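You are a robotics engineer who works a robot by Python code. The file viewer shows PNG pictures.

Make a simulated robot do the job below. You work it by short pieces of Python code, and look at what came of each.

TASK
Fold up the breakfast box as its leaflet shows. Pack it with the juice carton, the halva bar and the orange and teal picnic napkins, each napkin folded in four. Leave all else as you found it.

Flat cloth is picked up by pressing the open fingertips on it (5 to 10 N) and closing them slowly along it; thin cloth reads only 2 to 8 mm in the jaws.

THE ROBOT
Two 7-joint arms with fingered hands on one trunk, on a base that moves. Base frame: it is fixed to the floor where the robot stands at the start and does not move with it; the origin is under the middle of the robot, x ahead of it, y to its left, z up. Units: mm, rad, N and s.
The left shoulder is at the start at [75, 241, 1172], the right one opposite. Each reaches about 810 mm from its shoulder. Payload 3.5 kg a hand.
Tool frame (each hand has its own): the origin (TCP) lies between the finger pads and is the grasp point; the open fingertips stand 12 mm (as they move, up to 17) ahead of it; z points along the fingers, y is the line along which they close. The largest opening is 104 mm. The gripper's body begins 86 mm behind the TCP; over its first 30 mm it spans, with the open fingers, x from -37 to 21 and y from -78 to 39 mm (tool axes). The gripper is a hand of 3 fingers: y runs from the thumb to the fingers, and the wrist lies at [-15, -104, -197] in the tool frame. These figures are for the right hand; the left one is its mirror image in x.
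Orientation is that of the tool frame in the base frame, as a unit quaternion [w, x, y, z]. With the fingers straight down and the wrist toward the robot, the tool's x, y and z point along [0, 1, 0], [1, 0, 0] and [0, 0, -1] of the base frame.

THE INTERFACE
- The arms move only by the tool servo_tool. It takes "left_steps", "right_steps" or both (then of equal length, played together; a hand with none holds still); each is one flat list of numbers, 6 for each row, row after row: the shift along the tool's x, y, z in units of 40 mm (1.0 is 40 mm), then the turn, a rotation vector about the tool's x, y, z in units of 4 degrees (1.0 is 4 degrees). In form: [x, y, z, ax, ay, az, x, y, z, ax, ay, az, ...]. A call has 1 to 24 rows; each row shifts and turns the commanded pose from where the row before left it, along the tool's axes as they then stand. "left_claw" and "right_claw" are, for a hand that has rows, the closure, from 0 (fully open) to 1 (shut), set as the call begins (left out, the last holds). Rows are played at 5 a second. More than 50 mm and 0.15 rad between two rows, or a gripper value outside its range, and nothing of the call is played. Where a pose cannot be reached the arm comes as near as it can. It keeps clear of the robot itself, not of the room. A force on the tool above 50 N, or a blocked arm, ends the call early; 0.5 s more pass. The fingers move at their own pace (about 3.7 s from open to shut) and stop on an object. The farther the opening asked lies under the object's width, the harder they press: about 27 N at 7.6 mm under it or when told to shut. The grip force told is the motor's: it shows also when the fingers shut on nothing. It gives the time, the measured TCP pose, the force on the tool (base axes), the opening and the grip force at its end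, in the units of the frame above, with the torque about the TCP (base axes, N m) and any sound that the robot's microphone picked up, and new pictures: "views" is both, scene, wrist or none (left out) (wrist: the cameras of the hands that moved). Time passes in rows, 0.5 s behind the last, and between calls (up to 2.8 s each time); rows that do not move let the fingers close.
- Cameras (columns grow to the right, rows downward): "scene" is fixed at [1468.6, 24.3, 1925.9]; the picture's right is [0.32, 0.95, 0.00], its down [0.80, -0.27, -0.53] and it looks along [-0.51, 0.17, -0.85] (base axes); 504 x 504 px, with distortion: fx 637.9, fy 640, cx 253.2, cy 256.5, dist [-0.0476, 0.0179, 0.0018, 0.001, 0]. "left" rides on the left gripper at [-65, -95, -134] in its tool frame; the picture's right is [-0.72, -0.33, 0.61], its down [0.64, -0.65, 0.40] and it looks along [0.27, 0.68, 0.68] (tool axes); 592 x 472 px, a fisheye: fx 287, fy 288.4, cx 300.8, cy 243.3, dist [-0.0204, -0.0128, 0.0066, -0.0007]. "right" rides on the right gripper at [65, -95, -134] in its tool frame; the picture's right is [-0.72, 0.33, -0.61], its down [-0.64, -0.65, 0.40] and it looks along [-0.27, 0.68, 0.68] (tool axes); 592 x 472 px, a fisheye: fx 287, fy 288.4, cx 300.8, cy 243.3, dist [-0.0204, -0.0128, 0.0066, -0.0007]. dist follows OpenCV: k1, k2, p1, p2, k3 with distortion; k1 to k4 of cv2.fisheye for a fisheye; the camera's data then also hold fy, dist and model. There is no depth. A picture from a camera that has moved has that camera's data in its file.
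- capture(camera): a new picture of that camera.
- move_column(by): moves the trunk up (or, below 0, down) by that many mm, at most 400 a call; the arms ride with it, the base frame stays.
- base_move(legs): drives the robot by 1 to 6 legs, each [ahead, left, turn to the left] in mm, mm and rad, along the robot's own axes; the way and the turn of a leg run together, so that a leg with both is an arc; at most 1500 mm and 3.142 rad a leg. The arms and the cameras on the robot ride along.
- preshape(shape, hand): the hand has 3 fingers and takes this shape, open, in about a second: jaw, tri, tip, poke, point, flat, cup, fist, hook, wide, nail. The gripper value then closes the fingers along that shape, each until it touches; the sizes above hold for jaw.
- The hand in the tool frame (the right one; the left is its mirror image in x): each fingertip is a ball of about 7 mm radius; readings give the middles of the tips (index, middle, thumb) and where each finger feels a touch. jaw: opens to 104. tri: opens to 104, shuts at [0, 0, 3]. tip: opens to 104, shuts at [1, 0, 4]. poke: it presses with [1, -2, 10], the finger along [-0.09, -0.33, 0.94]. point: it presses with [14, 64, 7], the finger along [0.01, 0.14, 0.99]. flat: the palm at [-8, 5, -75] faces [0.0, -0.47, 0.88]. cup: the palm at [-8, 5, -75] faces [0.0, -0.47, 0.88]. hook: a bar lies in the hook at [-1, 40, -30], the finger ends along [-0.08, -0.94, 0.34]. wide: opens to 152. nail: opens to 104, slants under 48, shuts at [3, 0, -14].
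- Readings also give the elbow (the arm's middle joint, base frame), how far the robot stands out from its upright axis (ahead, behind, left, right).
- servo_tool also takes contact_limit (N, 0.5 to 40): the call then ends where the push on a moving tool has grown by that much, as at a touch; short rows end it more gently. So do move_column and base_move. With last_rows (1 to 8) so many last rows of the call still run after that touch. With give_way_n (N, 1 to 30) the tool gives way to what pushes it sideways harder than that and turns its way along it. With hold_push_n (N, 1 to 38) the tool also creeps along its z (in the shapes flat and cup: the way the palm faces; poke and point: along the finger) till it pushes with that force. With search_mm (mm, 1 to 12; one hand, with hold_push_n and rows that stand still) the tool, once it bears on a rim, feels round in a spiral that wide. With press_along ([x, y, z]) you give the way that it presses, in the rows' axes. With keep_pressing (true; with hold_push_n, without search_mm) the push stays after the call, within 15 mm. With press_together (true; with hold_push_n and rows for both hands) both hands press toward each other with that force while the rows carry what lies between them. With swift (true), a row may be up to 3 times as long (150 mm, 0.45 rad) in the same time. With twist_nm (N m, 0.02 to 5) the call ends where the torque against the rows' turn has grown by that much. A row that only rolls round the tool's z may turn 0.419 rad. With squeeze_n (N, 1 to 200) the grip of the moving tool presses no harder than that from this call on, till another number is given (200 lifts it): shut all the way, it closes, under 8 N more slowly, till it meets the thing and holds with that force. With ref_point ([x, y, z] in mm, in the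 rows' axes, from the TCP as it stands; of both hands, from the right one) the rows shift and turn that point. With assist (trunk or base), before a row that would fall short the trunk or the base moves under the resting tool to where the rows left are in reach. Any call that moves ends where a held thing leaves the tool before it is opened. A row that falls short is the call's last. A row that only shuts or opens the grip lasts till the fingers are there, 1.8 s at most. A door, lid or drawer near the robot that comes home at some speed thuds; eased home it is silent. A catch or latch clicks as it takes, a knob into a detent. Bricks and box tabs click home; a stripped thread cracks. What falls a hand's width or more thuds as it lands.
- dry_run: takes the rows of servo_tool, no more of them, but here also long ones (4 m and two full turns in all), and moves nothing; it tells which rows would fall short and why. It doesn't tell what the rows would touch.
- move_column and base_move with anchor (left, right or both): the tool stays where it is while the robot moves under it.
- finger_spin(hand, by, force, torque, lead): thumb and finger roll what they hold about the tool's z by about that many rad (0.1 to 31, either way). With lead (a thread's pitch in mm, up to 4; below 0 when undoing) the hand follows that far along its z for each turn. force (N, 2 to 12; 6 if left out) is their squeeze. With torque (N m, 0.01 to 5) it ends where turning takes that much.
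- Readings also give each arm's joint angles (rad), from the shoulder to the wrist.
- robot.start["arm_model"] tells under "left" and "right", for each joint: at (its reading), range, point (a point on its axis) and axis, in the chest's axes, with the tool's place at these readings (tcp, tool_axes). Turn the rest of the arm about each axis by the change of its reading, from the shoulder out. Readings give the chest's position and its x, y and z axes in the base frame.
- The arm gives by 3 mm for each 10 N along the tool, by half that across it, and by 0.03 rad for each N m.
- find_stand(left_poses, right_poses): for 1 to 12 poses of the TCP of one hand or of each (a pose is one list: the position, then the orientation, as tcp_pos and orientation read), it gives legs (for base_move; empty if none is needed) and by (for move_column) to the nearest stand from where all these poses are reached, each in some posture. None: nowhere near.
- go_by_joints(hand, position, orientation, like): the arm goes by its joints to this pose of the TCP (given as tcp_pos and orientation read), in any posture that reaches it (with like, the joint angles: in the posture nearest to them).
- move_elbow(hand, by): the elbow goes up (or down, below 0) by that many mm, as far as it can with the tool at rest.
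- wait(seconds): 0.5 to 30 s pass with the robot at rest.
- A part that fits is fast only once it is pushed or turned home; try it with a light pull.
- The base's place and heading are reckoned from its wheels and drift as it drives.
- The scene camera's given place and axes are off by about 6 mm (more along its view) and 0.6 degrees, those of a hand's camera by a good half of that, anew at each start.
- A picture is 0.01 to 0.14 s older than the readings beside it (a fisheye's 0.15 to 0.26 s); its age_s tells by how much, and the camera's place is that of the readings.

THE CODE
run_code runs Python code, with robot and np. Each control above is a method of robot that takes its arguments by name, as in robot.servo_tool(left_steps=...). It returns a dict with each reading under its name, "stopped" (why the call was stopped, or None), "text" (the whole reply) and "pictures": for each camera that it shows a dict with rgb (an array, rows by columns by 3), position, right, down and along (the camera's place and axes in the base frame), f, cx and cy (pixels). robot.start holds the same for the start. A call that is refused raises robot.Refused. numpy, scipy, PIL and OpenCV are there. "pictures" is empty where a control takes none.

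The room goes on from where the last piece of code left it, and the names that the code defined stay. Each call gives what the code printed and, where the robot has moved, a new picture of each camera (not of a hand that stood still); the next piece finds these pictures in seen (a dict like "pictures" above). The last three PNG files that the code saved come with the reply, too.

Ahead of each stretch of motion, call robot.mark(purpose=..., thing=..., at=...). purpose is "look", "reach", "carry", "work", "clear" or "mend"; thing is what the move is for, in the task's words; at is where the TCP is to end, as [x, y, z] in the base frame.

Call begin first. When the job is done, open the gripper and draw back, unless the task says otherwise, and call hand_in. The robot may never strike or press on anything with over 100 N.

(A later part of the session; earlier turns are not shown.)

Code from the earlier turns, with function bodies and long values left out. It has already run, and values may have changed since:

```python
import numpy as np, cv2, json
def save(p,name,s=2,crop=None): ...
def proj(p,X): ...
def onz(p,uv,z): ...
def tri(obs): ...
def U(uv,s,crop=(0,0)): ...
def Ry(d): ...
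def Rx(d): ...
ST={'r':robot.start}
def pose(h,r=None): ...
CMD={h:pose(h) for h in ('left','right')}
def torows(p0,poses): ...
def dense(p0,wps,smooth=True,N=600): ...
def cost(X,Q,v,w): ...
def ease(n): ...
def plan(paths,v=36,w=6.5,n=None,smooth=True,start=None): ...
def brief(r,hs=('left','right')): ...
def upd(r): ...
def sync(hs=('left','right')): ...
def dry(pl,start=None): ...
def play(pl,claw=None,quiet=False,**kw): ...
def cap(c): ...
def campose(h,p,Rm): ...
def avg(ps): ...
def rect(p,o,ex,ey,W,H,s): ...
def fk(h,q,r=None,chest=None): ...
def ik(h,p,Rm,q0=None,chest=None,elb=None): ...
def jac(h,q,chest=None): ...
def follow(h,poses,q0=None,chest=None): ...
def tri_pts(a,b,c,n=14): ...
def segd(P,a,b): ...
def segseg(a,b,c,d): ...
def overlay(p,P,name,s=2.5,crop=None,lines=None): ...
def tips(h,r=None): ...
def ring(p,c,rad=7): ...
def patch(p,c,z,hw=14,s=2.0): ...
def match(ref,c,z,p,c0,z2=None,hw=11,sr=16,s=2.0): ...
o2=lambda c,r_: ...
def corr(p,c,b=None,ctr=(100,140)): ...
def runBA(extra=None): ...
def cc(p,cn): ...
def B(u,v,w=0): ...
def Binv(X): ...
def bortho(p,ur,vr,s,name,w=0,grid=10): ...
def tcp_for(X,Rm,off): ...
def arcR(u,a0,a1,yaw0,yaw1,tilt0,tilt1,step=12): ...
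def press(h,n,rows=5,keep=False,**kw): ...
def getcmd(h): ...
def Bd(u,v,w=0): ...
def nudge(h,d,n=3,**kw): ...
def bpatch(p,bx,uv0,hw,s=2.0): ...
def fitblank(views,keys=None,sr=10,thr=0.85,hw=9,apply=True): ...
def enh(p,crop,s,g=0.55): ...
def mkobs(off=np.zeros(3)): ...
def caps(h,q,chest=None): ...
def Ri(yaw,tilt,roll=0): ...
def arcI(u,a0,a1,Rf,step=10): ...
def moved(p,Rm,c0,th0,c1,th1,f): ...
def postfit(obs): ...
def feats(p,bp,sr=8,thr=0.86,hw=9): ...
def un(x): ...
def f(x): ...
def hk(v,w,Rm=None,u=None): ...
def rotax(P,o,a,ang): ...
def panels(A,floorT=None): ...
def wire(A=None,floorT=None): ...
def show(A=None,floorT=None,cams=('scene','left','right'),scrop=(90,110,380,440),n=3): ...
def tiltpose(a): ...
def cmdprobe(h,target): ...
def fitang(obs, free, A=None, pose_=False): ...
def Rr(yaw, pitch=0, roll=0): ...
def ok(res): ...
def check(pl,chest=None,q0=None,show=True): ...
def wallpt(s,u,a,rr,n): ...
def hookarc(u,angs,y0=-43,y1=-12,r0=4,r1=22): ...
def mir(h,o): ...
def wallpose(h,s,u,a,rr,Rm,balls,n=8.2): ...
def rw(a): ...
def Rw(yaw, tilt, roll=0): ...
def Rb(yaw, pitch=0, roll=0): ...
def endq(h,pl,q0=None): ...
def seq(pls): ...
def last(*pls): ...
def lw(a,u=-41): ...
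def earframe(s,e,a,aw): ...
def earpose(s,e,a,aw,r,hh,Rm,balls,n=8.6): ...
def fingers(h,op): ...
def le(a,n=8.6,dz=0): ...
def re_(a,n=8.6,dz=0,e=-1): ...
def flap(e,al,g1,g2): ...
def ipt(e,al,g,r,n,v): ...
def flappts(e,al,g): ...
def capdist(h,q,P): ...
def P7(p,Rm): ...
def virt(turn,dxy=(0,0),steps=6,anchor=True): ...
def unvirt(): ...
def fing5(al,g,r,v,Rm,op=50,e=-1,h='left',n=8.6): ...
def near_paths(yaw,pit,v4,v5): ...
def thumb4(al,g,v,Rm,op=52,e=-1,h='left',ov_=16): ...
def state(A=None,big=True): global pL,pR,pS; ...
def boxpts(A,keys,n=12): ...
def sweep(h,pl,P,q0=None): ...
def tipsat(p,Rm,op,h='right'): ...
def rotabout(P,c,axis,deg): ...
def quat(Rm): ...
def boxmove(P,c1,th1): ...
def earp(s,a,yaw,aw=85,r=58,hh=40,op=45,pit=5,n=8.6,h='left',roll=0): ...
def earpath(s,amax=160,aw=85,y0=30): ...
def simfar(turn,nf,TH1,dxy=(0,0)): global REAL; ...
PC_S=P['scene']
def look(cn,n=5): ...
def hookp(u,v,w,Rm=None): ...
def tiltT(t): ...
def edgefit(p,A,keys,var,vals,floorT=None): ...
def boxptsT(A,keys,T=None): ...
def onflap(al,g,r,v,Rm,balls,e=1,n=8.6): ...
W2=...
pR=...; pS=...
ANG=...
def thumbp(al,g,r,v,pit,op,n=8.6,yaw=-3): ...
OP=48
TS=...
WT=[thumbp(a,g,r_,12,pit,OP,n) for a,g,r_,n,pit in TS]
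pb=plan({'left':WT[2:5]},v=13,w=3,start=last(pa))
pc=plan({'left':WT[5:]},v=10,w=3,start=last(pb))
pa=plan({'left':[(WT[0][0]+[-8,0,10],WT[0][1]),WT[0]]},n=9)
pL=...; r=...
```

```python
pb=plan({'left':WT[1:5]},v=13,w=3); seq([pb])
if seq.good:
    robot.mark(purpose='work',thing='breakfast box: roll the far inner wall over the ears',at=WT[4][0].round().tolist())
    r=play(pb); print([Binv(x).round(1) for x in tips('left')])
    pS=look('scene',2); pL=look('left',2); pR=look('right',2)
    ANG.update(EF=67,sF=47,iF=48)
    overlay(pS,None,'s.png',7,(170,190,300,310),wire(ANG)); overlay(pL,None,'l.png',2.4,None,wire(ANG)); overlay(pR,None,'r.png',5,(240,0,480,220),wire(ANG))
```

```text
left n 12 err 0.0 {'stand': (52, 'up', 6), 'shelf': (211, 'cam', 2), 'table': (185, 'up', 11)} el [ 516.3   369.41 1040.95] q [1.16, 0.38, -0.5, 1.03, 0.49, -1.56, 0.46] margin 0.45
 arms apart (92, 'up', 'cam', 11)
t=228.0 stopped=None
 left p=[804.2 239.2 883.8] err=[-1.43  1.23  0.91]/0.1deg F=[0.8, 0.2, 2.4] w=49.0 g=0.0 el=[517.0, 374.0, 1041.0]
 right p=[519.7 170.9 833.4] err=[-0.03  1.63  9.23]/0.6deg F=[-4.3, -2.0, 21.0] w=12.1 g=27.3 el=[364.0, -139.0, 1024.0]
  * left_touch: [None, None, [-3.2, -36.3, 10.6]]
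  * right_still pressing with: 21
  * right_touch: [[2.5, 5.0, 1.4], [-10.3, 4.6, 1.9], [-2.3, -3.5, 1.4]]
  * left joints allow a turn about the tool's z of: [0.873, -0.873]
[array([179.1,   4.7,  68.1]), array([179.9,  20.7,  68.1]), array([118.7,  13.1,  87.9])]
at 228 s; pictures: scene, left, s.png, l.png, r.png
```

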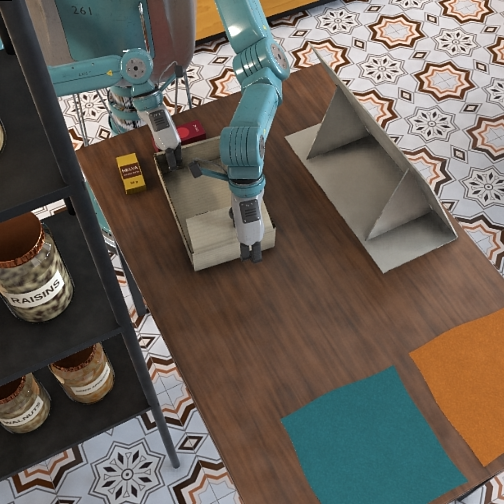

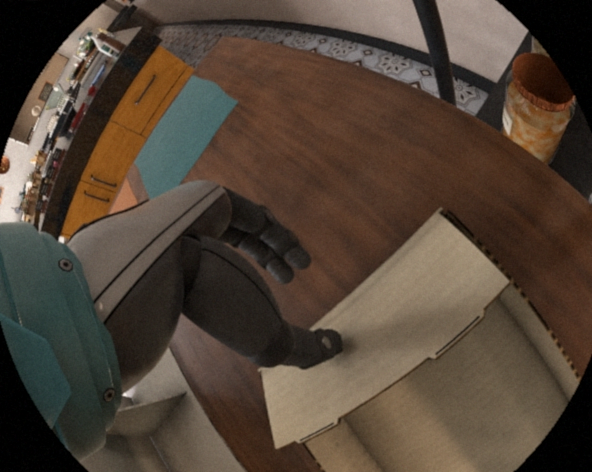

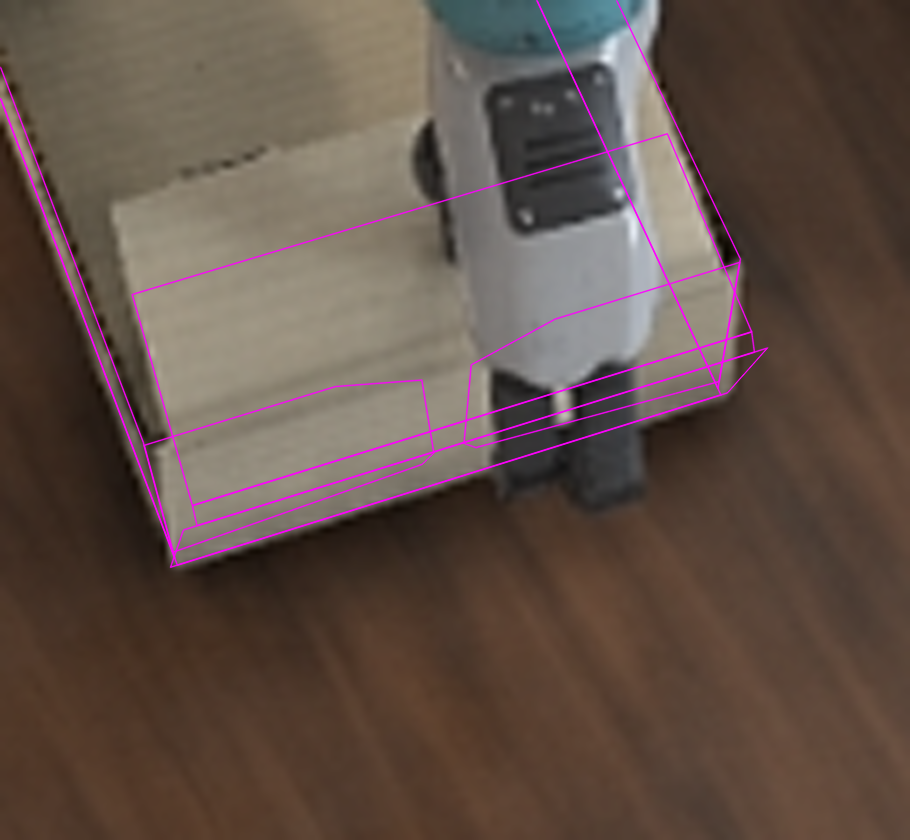

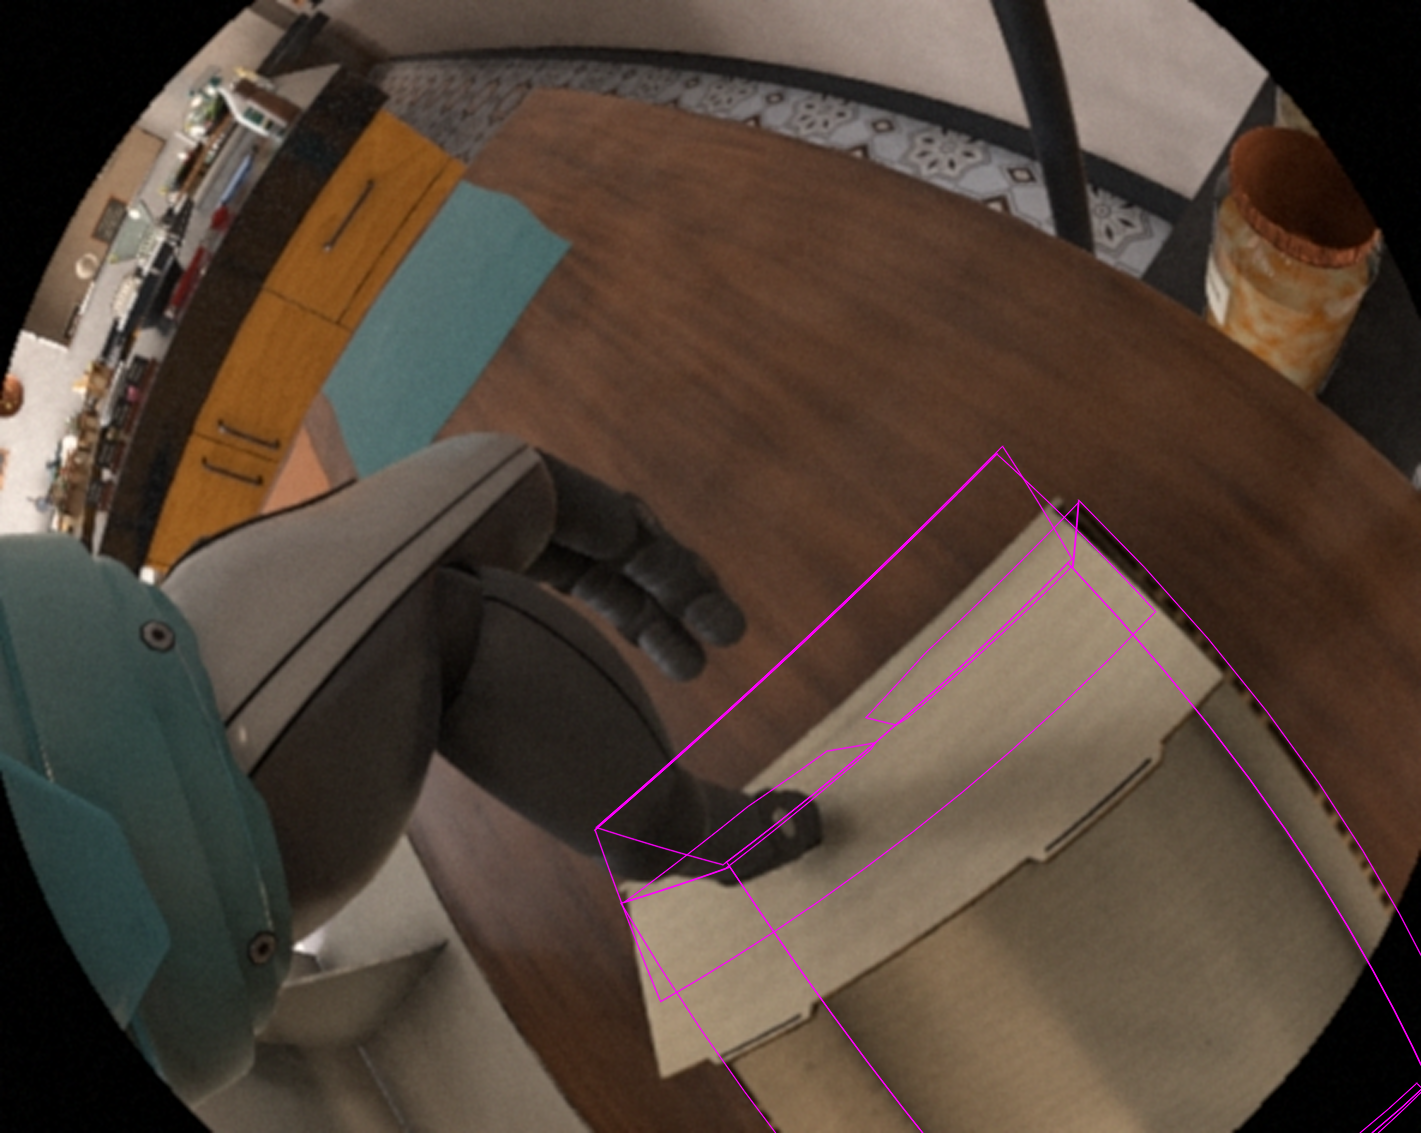

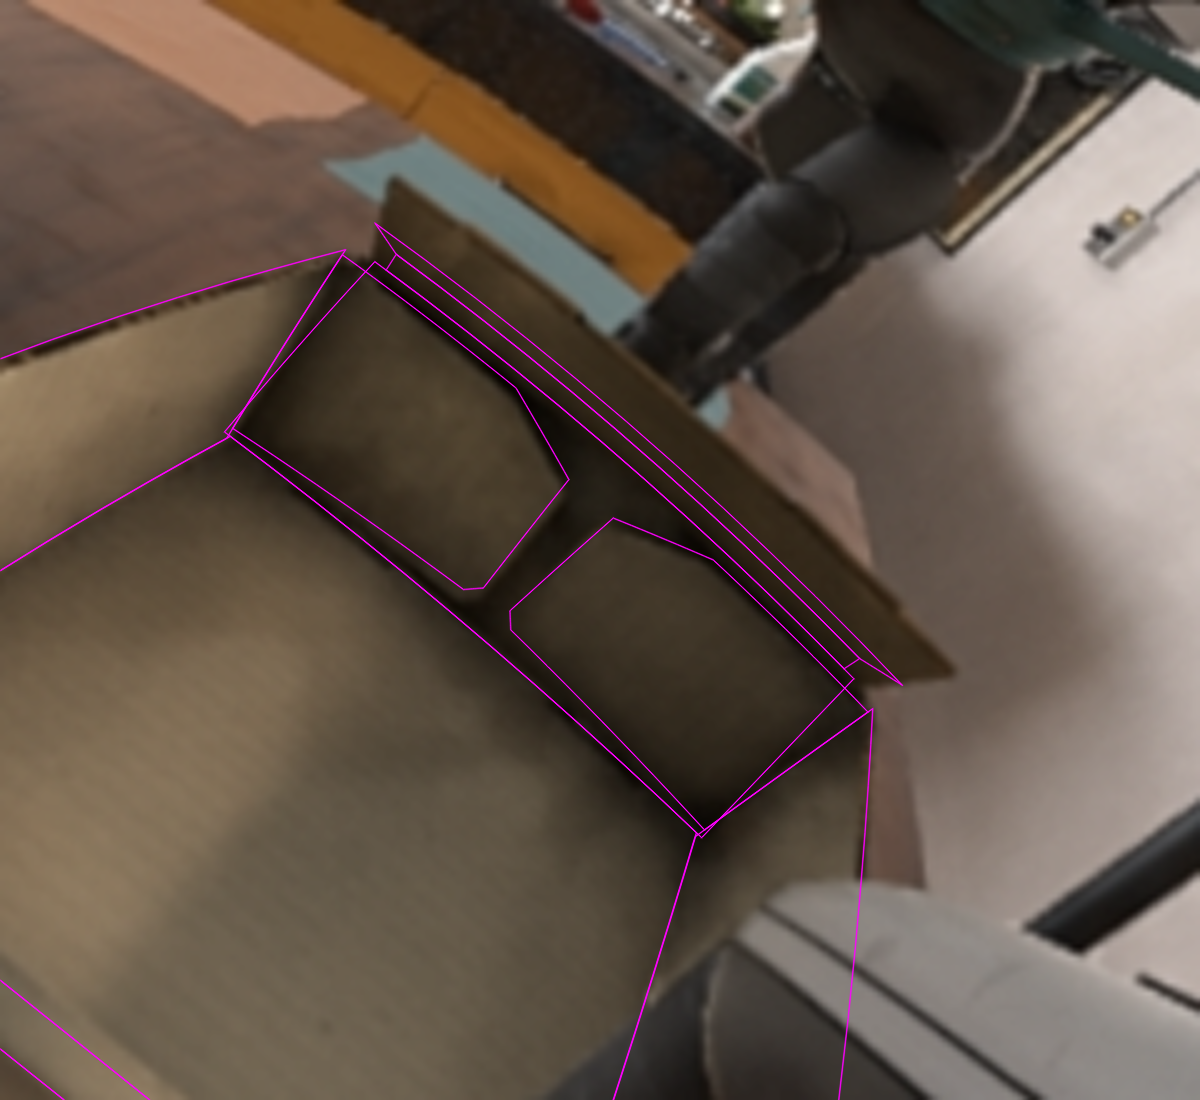

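```python
TS=[(88,72,29,8.3,-17),(89,90,38,8.0,-16),(89,110,42,7.8,-13),(89,128,43,7.8,-9)]
OP=44
WT=[thumbp(a,g,r_,10,pit,OP,n,yaw=-1) for a,g,r_,n,pit in TS]
for (a,g,*_),w_ in zip(TS,WT): print(a,g,tipsat(*w_,OP,'left'))
pb=plan({'left':WT},v=9,w=3); seq([pb])
if seq.good:
    robot.mark(purpose='work',thing='breakfast box: roll the far inner wall over the ears',at=WT[-1][0].round().tolist())
    r=play(pb,claw={'left':1-OP/104},contact_limit=10); print([Binv(x).round(1) for x in tips('left')])
    pS=look('scene',2); pL=look('left',2); pR=look('right',2)
    ANG.update(EF=89,sF=64,iF=64)
    overlay(pS,None,'s.png',7,(170,190,300,310),wire(ANG)); overlay(pL,None,'l.png',2.4,None,wire(ANG)); overlay(pR,None,'r.png',5,(240,0,480,220),wire(ANG))
```

```text
88 72 [array([168.5,   3. ,  68.7]), array([168.8,  20. ,  68.7]), array([112. ,  10. ,  87.1])]
89 90 [array([153.3,   3. ,  59.9]), array([153.6,  20. ,  59.9]), array([96.5, 10. , 77.3])]
89 110 [array([149.,   3.,  47.]), array([149.3,  20. ,  47. ]), array([91.3, 10. , 61.4])]
89 128 [array([152.5,   3. ,  36.8]), array([152.8,  20. ,  36.8]), array([94. , 10. , 47.1])]
left n 9 err 0.0 {'stand': (44, 'up', 6), 'shelf': (198, 'cam', 8), 'table': (137, 'up', 8)} el [481.3  404.96 992.86] q [0.92, 0.47, -0.52, 1.38, 0.41, -1.51, 0.66] margin 0.39
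 arms apart (94, 'up', 'cam', 1)
t=231.0 stopped=None
 left p=[774.7 237.1 850.4] err=[-2.2   1.11  2.21]/0.3deg F=[-2.1, 0.0, 4.1] w=44.3 g=0.1 el=[482.0, 406.0, 992.0]
 right p=[519.7 170.9 833.4] err=[-0.03  1.63  9.23]/0.7deg F=[-3.3, -1.9, 20.4] w=12.1 g=26.8 el=[364.0, -139.0, 1024.0]
  * left_touch: [None, None, [0.3, -27.6, 7.5]]
  * right_still pressing with: 21
  * right_touch: [[2.2, 4.8, 1.6], [-9.7, 6.0, 2.0], [-2.0, -4.1, 1.2]]
  * left joints allow a turn about the tool's z of: [1.396, -1.222]
[array([149.8,   3.9,  39.3]), array([149.4,  21.1,  38.8]), array([91.9, 11.2, 50.5])]
at 231 s; pictures: scene, left, s.png, l.png, r.png
```

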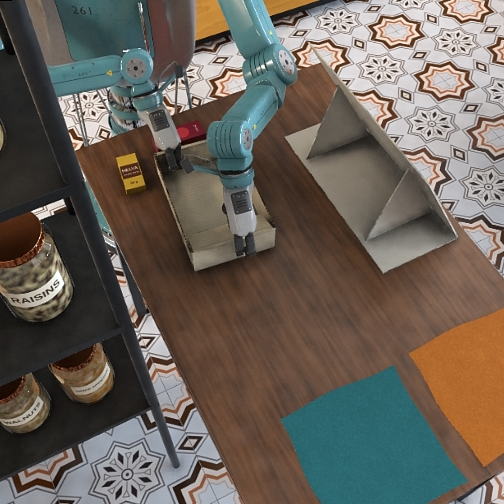

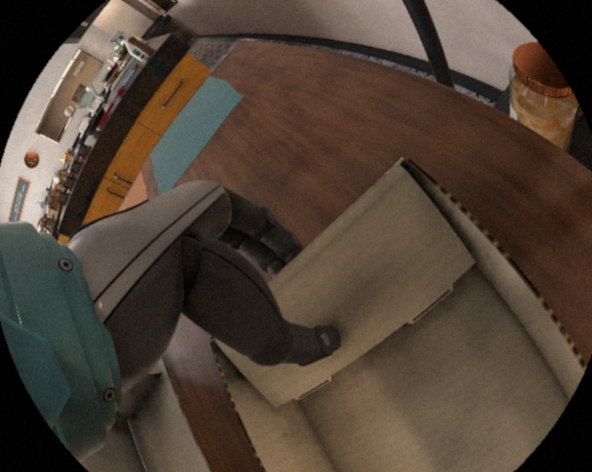

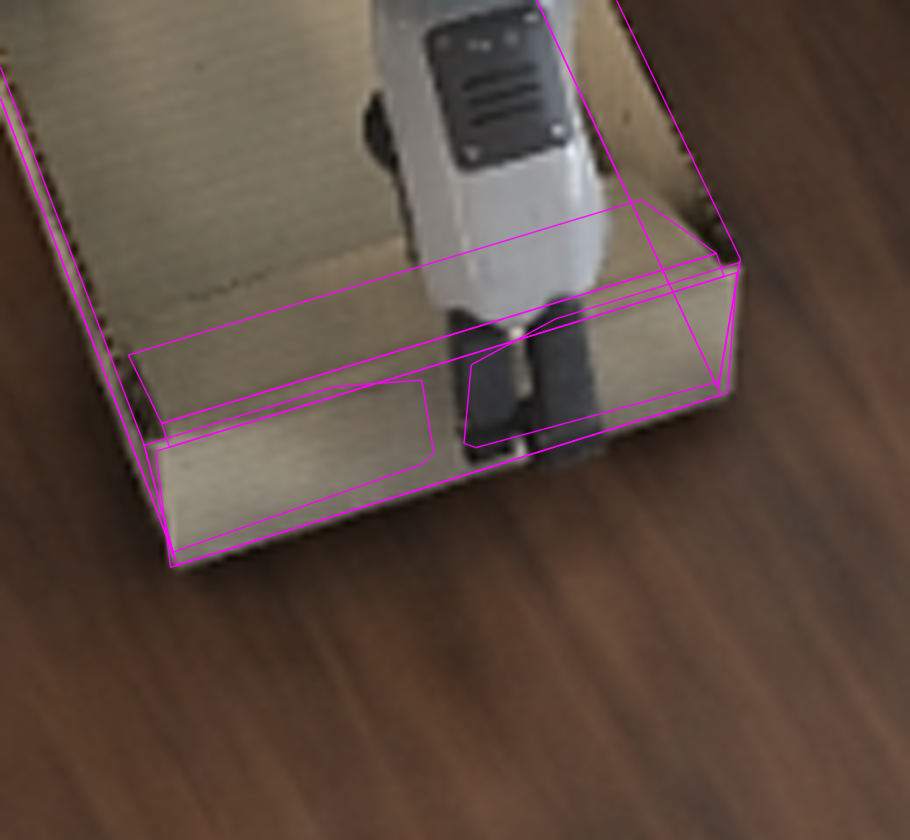

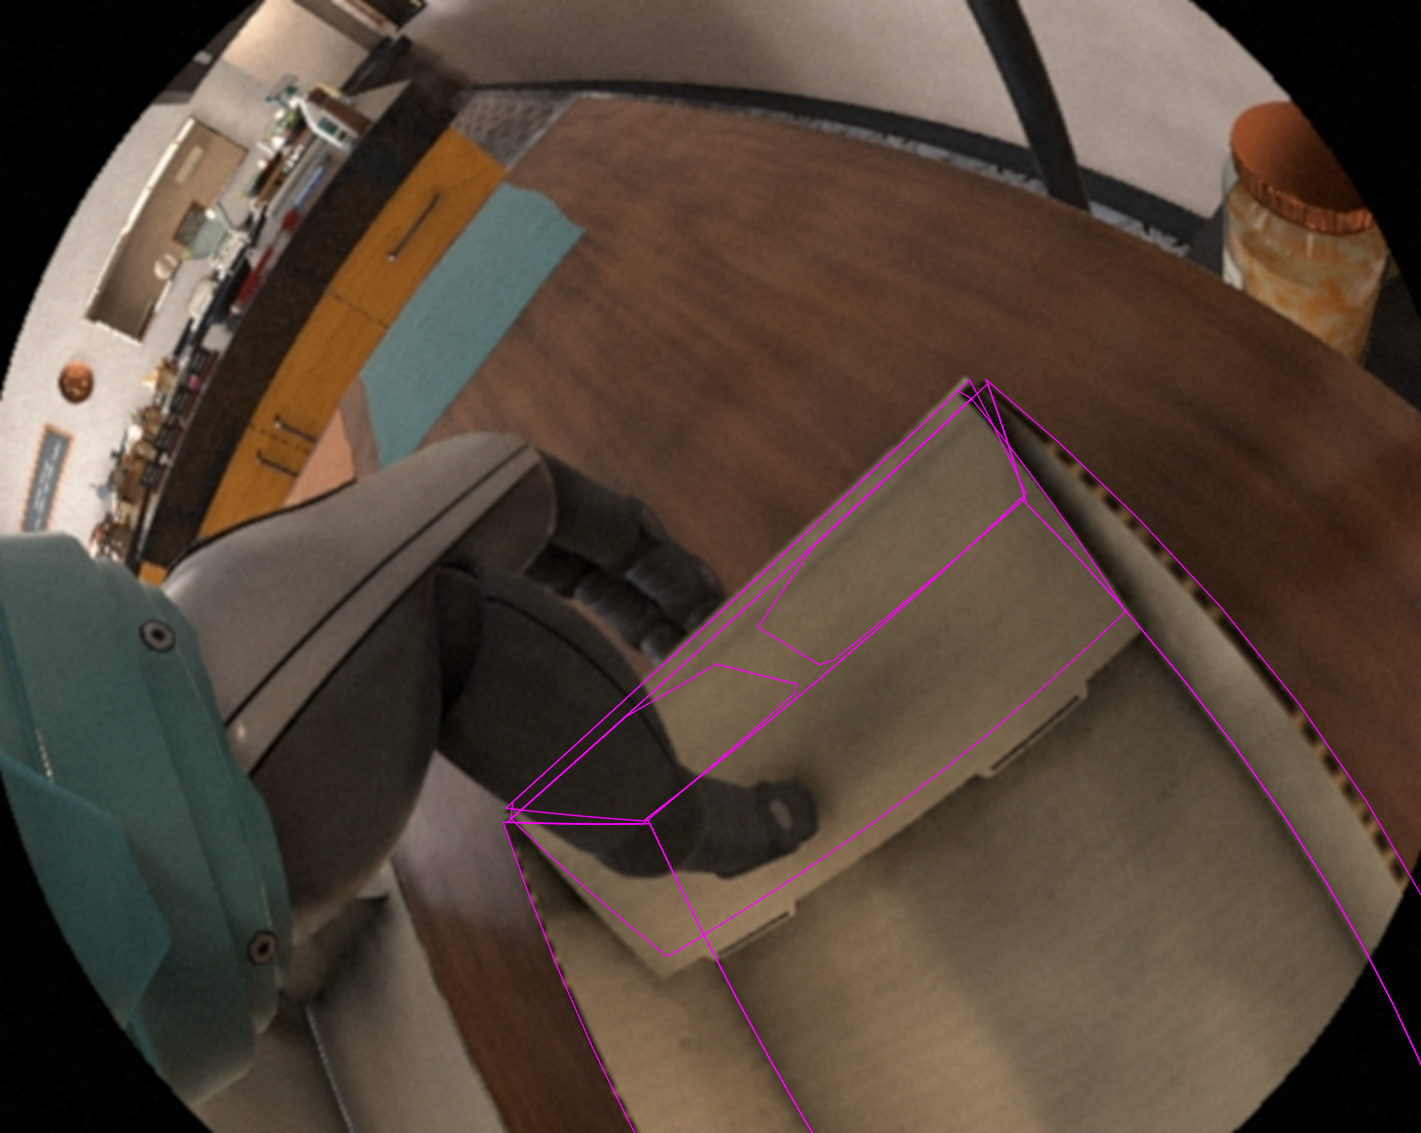

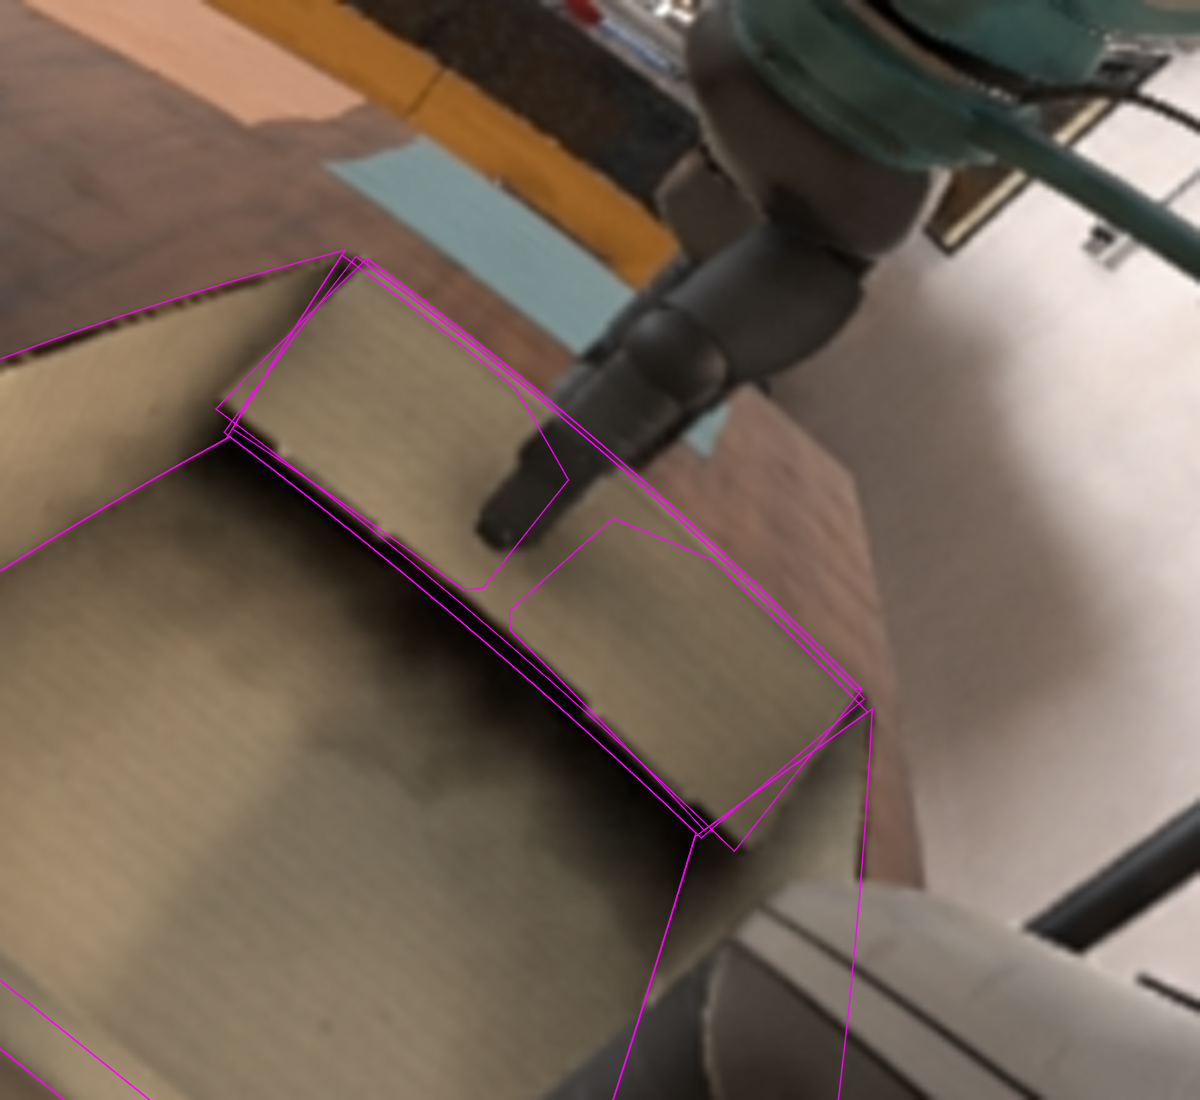

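```python
pR=look('right',5); PC_R2=pR
save(pR,'r.png',4.5,crop=(60,250,430,472))
save(PC_S,'s.png',12,crop=(105,110,215,200))
```

```text
at 231 s; pictures: r.png, s.png
```

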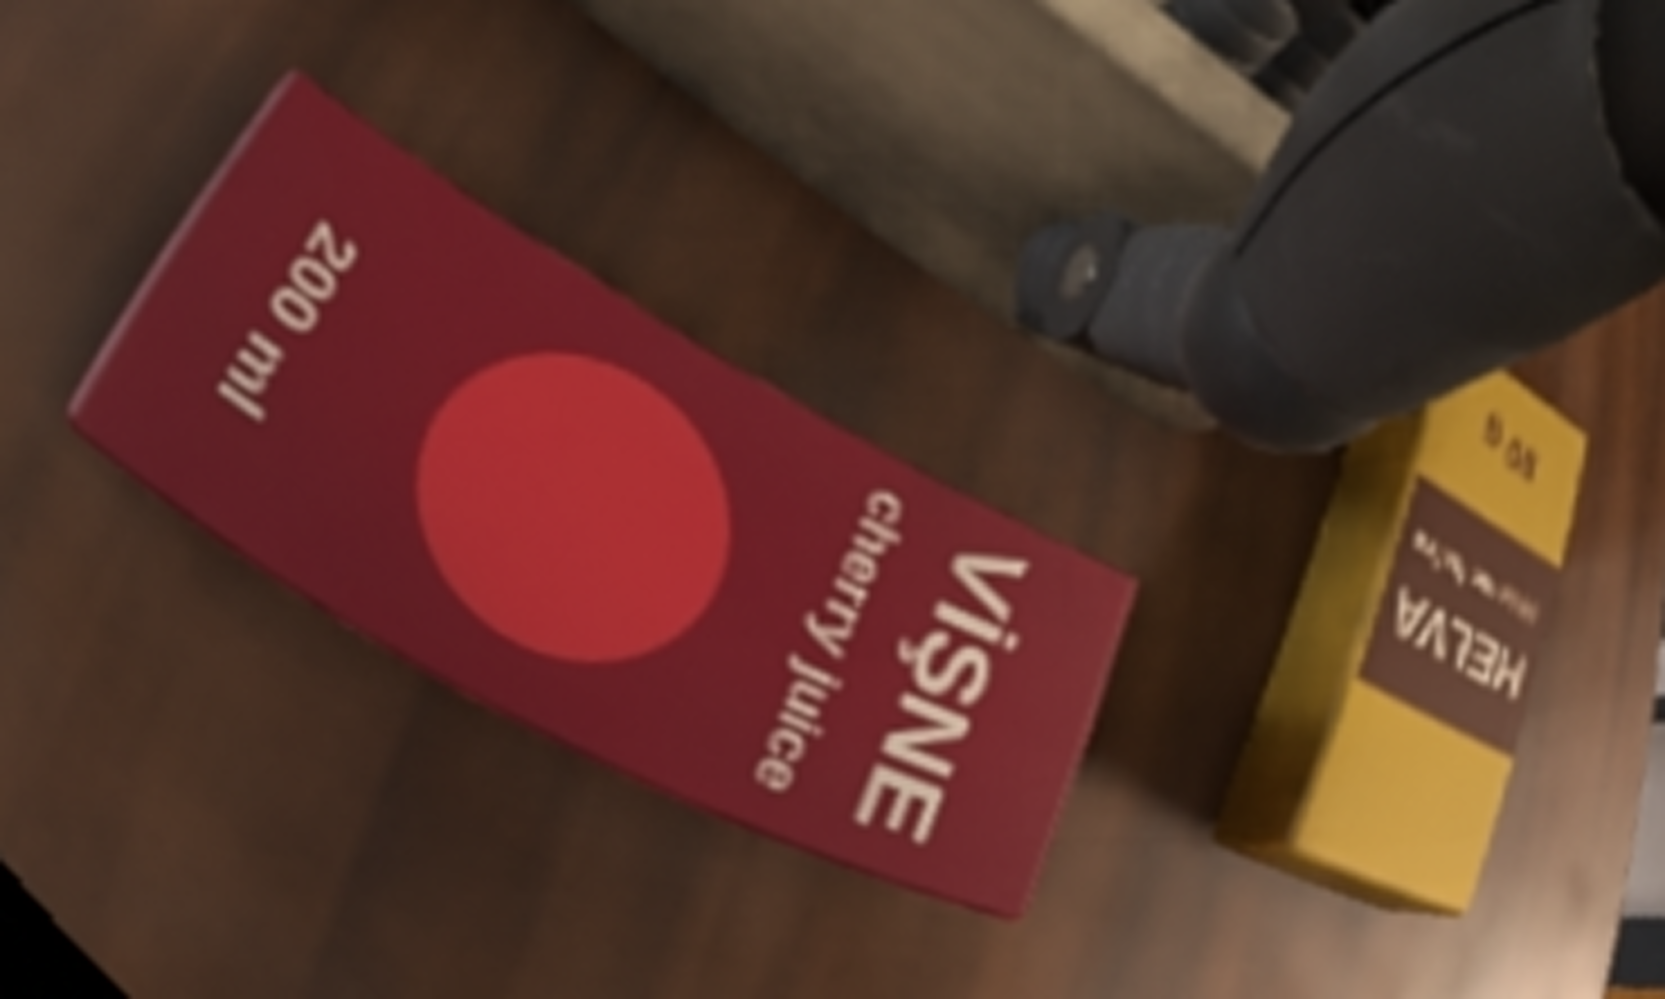

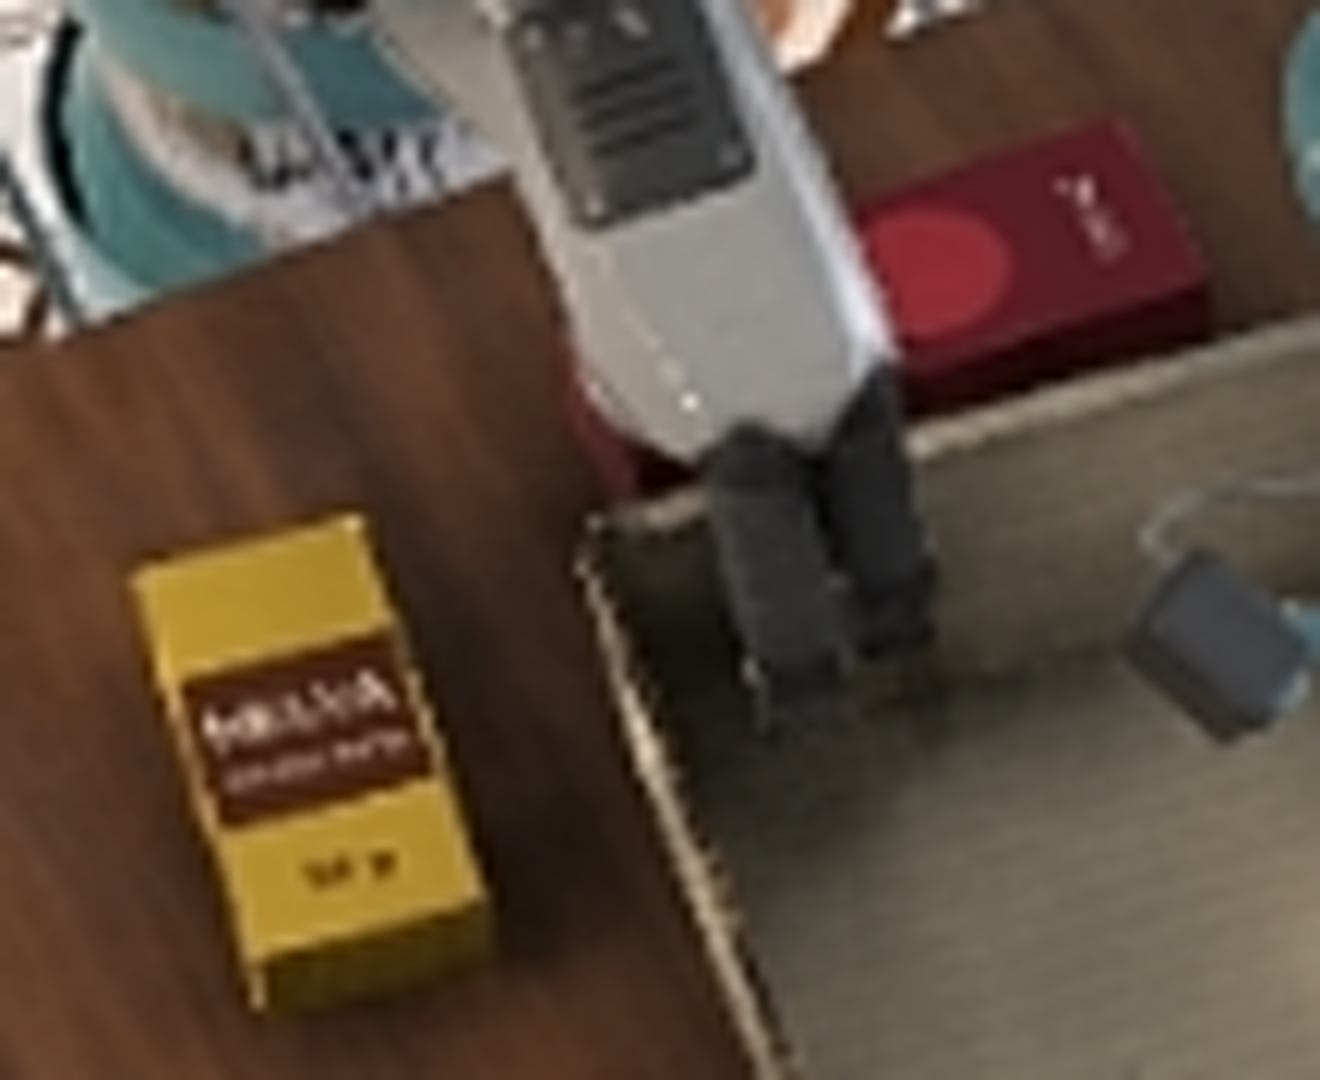

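```python
pS=look('scene',2); pSo=dict(pS); pSo['rgb']=PC_S['rgb']
cr=(60,250); cs=(105,110)
for nm,a,b in (('cart FL',(295,68),(1208,285)),('cart NL',(68,412),(1125,118)),('cart FR',(1140,580),(632,450)),('hal NL',(1297,855),(360,513)),('hal NR',(1466,912),(133,575)),('hal FR',(1587,436),(252,960))):
    print(nm,tri([(pR,U(a,4.5,cr)),(pSo,U(b,12,cs))]))
for z in (836,838,840): print(z,onz(pR,U([(295,68),(68,412),(1022,915),(1140,580)],4.5,cr),z).round(1).tolist())
for z in (822,824): print(z,onz(pR,U([(1297,855),(1466,912),(1587,436)],4.5,cr),z).round(1).tolist(),onz(pSo,U([(360,513),(133,575),(252,960),(490,900)],12,cs),z).round(1).tolist())
print(onz(pR,U([(1217,843)],4.5,cr),800))
```

```text
Traceback (most recent call last):
  File "code163", line 4, in <module>
    print(nm,tri([(pR,U(a,4.5,cr)),(pSo,U(b,12,cs))]))
             ~~~^^^^^^^^^^^^^^^^^^^^^^^^^^^^^^^^^^^^^
  File "code2", line 40, in tri
    d=ray(p,uv)[0]; M=np.eye(3)-np.outer(d,d); A+=M; b+=M@p['position']; L.append((M,p['position']))
      ~~~^^^^^^
  File "code2", line 18, in ray
    n=cv2.undistortPoints(uv.reshape(-1,1,2),K(p),np.array(p['dist'],float)).reshape(-1,2)
                                             ~^^^
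TypeError: 'list' object is not callable
at 231 s; pictures: none, as the robot has not moved
```

```python
print({k:v for k,v in pR.items() if k!='rgb'})
def K(p): return np.array([[p['f'],0,p['cx']],[0,p.get('fy',p['f']),p['cy']],[0,0,1.]])
for nm,a,b in (('cart FL',(295,68),(1208,285)),('cart NL',(68,412),(1125,118)),('cart FR',(1140,580),(632,450)),('hal NL',(1297,855),(360,513)),('hal NR',(1466,912),(133,575)),('hal FR',(1587,436),(252,960))):
    print(nm,tri([(pR,U(a,4.5,cr)),(pSo,U(b,12,cs))]))
for z in (836,838,840): print(z,onz(pR,U([(295,68),(68,412),(1022,915),(1140,580)],4.5,cr),z).round(1).tolist())
for z in (822,824): print(z,onz(pR,U([(1297,855),(1466,912),(1587,436)],4.5,cr),z).round(1).tolist(),onz(pSo,U([(360,513),(133,575),(252,960),(490,900)],12,cs),z).round(1).tolist())
print(onz(pR,U([(1217,843)],4.5,cr),800))
X=np.array([[700,200,800.]]); print(onz(pSo,proj(pSo,X),800),onz(pR,proj(pR,X),800))
```

```text
{'position': array([424.65, 222.63, 973.36]), 'right': array([ 0.38, -0.75,  0.54]), 'down': array([-0.64, -0.64, -0.44]), 'along': array([ 0.67, -0.18, -0.72]), 'f': 287.0, 'cx': 300.8, 'cy': 243.3, 'fy': 288.4, 'dist': array([-0.02, -0.01,  0.01, -0.  ]), 'model': 'fisheye', 'age_s': 0.195}
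cart FL (array([466.29, 259.88, 833.64]), [0.1, 0.1])
cart NL (array([419.5 , 255.62, 834.08]), [0.8, 0.8])
cart FR (array([477.51, 144.04, 838.5 ]), [0.3, 0.3])
hal NL (array([458.79,  91.22, 821.01]), [1.8, 1.8])
hal NR (array([460.38,  47.55, 819.92]), [0.8, 0.8])
hal FR (array([558.77,  49.45, 820.07]), [0.7, 0.7])
836 [[465.7, 259.3, 836.0], [419.7, 254.3, 836.0], [432.5, 138.3, 836.0], [478.6, 142.9, 836.0]]
838 [[465.1, 258.8, 838.0], [419.8, 253.9, 838.0], [432.4, 139.5, 838.0], [477.9, 144.1, 838.0]]
840 [[464.5, 258.3, 840.0], [419.8, 253.4, 840.0], [432.3, 140.8, 840.0], [477.1, 145.2, 840.0]]
822 [[457.8, 90.1, 822.0], [459.6, 48.9, 822.0], [557.0, 50.8, 822.0]] [[461.5, 92.4, 822.0], [463.1, 48.0, 822.0], [560.9, 49.9, 822.0], [560.9, 94.6, 822.0]]
824 [[457.4, 91.8, 824.0], [459.1, 51.2, 824.0], [555.3, 53.0, 824.0]] [[463.3, 92.3, 824.0], [465.0, 48.0, 824.0], [562.6, 49.9, 824.0], [562.6, 94.5, 824.0]]
[[458.81  88.1  800.  ]]
[[699.92 200.03 800.  ]] [[699.99 199.99 800.  ]]
at 231 s; pictures: none, as the robot has not moved
```

```python
getcmd('right'); print(CMD['right'][0],ST['r']['right_tcp_pos'])
CART=np.array([449.1,198.7,836.]); HAL=np.array([509.5,70.5,821.])
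RC=Rr(6,-10,0); gC=np.array([449.1,198.7,823.5])
print([ (gC+RC@np.array(o)).round(1) for o in ([6,30.5,4],[-11,30.5,4],[0,-31,3])])
p0=np.array(ST['r']['right_tcp_pos'])
pa=plan({'right':[(p0+[0,-1,4],CMD['right'][1]),(p0+[-2,0,48],Rb(2,-3,2)),(gC+[18,-4,64],Rr(5,-8,0))]},v=20,w=3)
pb=plan({'right':[(gC+[2,0,36],RC),(gC,RC)]},start=last(pa))
seq([pa,pb]); print(seq.good)
for p,Rm in pa['right']: print(tipsat(p,Rm,30))
```

```text
[519.88 169.36 822.62] [519.7, 170.9, 833.4]
[array([477.7, 207.7, 814.3]), array([479.4, 190.8, 814.3]), array([418.2, 195.5, 825.9])]
right n 8 err 0.0 {'stand': (238, 'cam', 7), 'shelf': (228, 'hand', 0), 'table': (140, 'wr', 0)} el [ 377.24 -102.35 1049.99] q [1.28, -0.2, -1.52, 1.76, 0.65, -1.73, 1.43] margin 0.20
 arms apart (50, 'up', 'cam', 7)
right n 2 err 0.0 {'stand': (245, 'cam', 0), 'shelf': (257, 'up', 0), 'table': (140, 'wr', 1)} el [ 362.4  -102.22 1020.86] q [1.18, -0.19, -1.64, 1.71, 0.58, -1.62, 1.45] margin 0.20
 arms apart (56, 'up', 'cam', 0)
True
[array([-113.1,  -40.4,   22.8]), array([-113. ,  -57.4,   21.4]), array([-158.5,  -46.9,   25.3])]
[array([-113.4,  -40. ,   37.7]), array([-113.2,  -56.9,   36.3]), array([-158.7,  -46.5,   40.2])]
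[array([-113.9,  -39.5,   56.3]), array([-113.6,  -56.5,   55.2]), array([-159.2,  -46.5,   58.9])]
[array([-115.5,  -38.6,   73.7]), array([-114.9,  -55.6,   73.1]), array([-160.6,  -46.3,   76.9])]
[array([-130.5,  -30.8,   77.2]), array([-129.8,  -47.8,   76.9]), array([-175.5,  -38.9,   81.9])]
[array([-147.3,  -22.3,   77.9]), array([-146.5,  -39.3,   77.8]), array([-192. ,  -30.4,   83.8])]
[array([-159.8,  -15.8,   77.8]), array([-159. ,  -32.8,   77.8]), array([-204.5,  -24. ,   84.7])]
[array([-165.7,  -12.8,   77.6]), array([-164.9,  -29.8,   77.6]), array([-210.3,  -21. ,   84.9])]
at 231 s; pictures: scene
```

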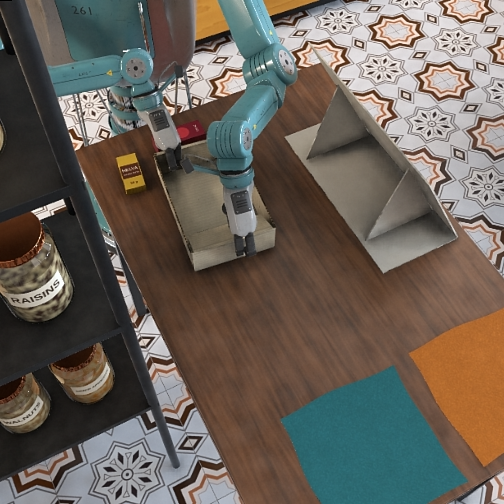

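```python
Rn=CMD['right'][1]; pc_=CMD['right'][0]
un=[(pc_+(np.array([518.5,170.,835])-pc_)*k,Rn) for k in (.5,1,1,1)]
pa=plan({'right':[(p0+[-2,0,54],Rb(2,-3,2)),(gC+[14,-3,72],Rr(5,-8,0))]},v=22,w=3,start=dict(CMD,right=un[-1]))
pl={'right':un+pa['right']}; seq([pl])
if seq.good:
    robot.mark(purpose='clear',thing='breakfast box: let go of the near wall',at=pl['right'][-1][0].round().tolist())
    r=play(pl,claw={'right':1-66/104}); print([Binv(x).round(1) for x in tips('left')])
    pS=look('scene',3); pL=look('left',2); pR=look('right',2)
    overlay(pS,None,'s.png',6,(140,120,300,290),wire(ANG)); overlay(pL,None,'l.png',2.4,None,wire(ANG)); overlay(pR,None,'r.png',2.4,None,wire(ANG))
```

```text
right n 11 err 0.0 {'stand': (239, 'cam', 10), 'shelf': (228, 'hand', 0), 'table': (139, 'wr', 0)} el [ 378.47 -100.68 1052.91] q [1.29, -0.21, -1.51, 1.78, 0.66, -1.76, 1.43] margin 0.19
 arms apart (47, 'up', 'cam', 10)
t=233.6 stopped=None
 left p=[775.9 237.1 849.5] err=[-1.    1.11  1.31]/0.3deg F=[-0.9, -0.4, 3.6] w=43.4 g=0.1 el=[482.0, 406.0, 992.0]
 right p=[462.9 195.6 896.4] err=[-0.2 -0.1  0.9]/0.1deg F=[0.0, -0.5, 0.4] w=66.3 g=0.0 el=[385.0, -103.0, 1066.0]
  * left_touch: [None, None, [0.4, -25.6, 7.3]]
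  * right joints allow a turn about the tool's z of: [0.524, -2.443]
[array([151. ,   3.9,  38.4]), array([150.6,  21. ,  37.8]), array([93. , 11.4, 48.1])]
at 234 s; pictures: scene, right, s.png, l.png, r.png
```

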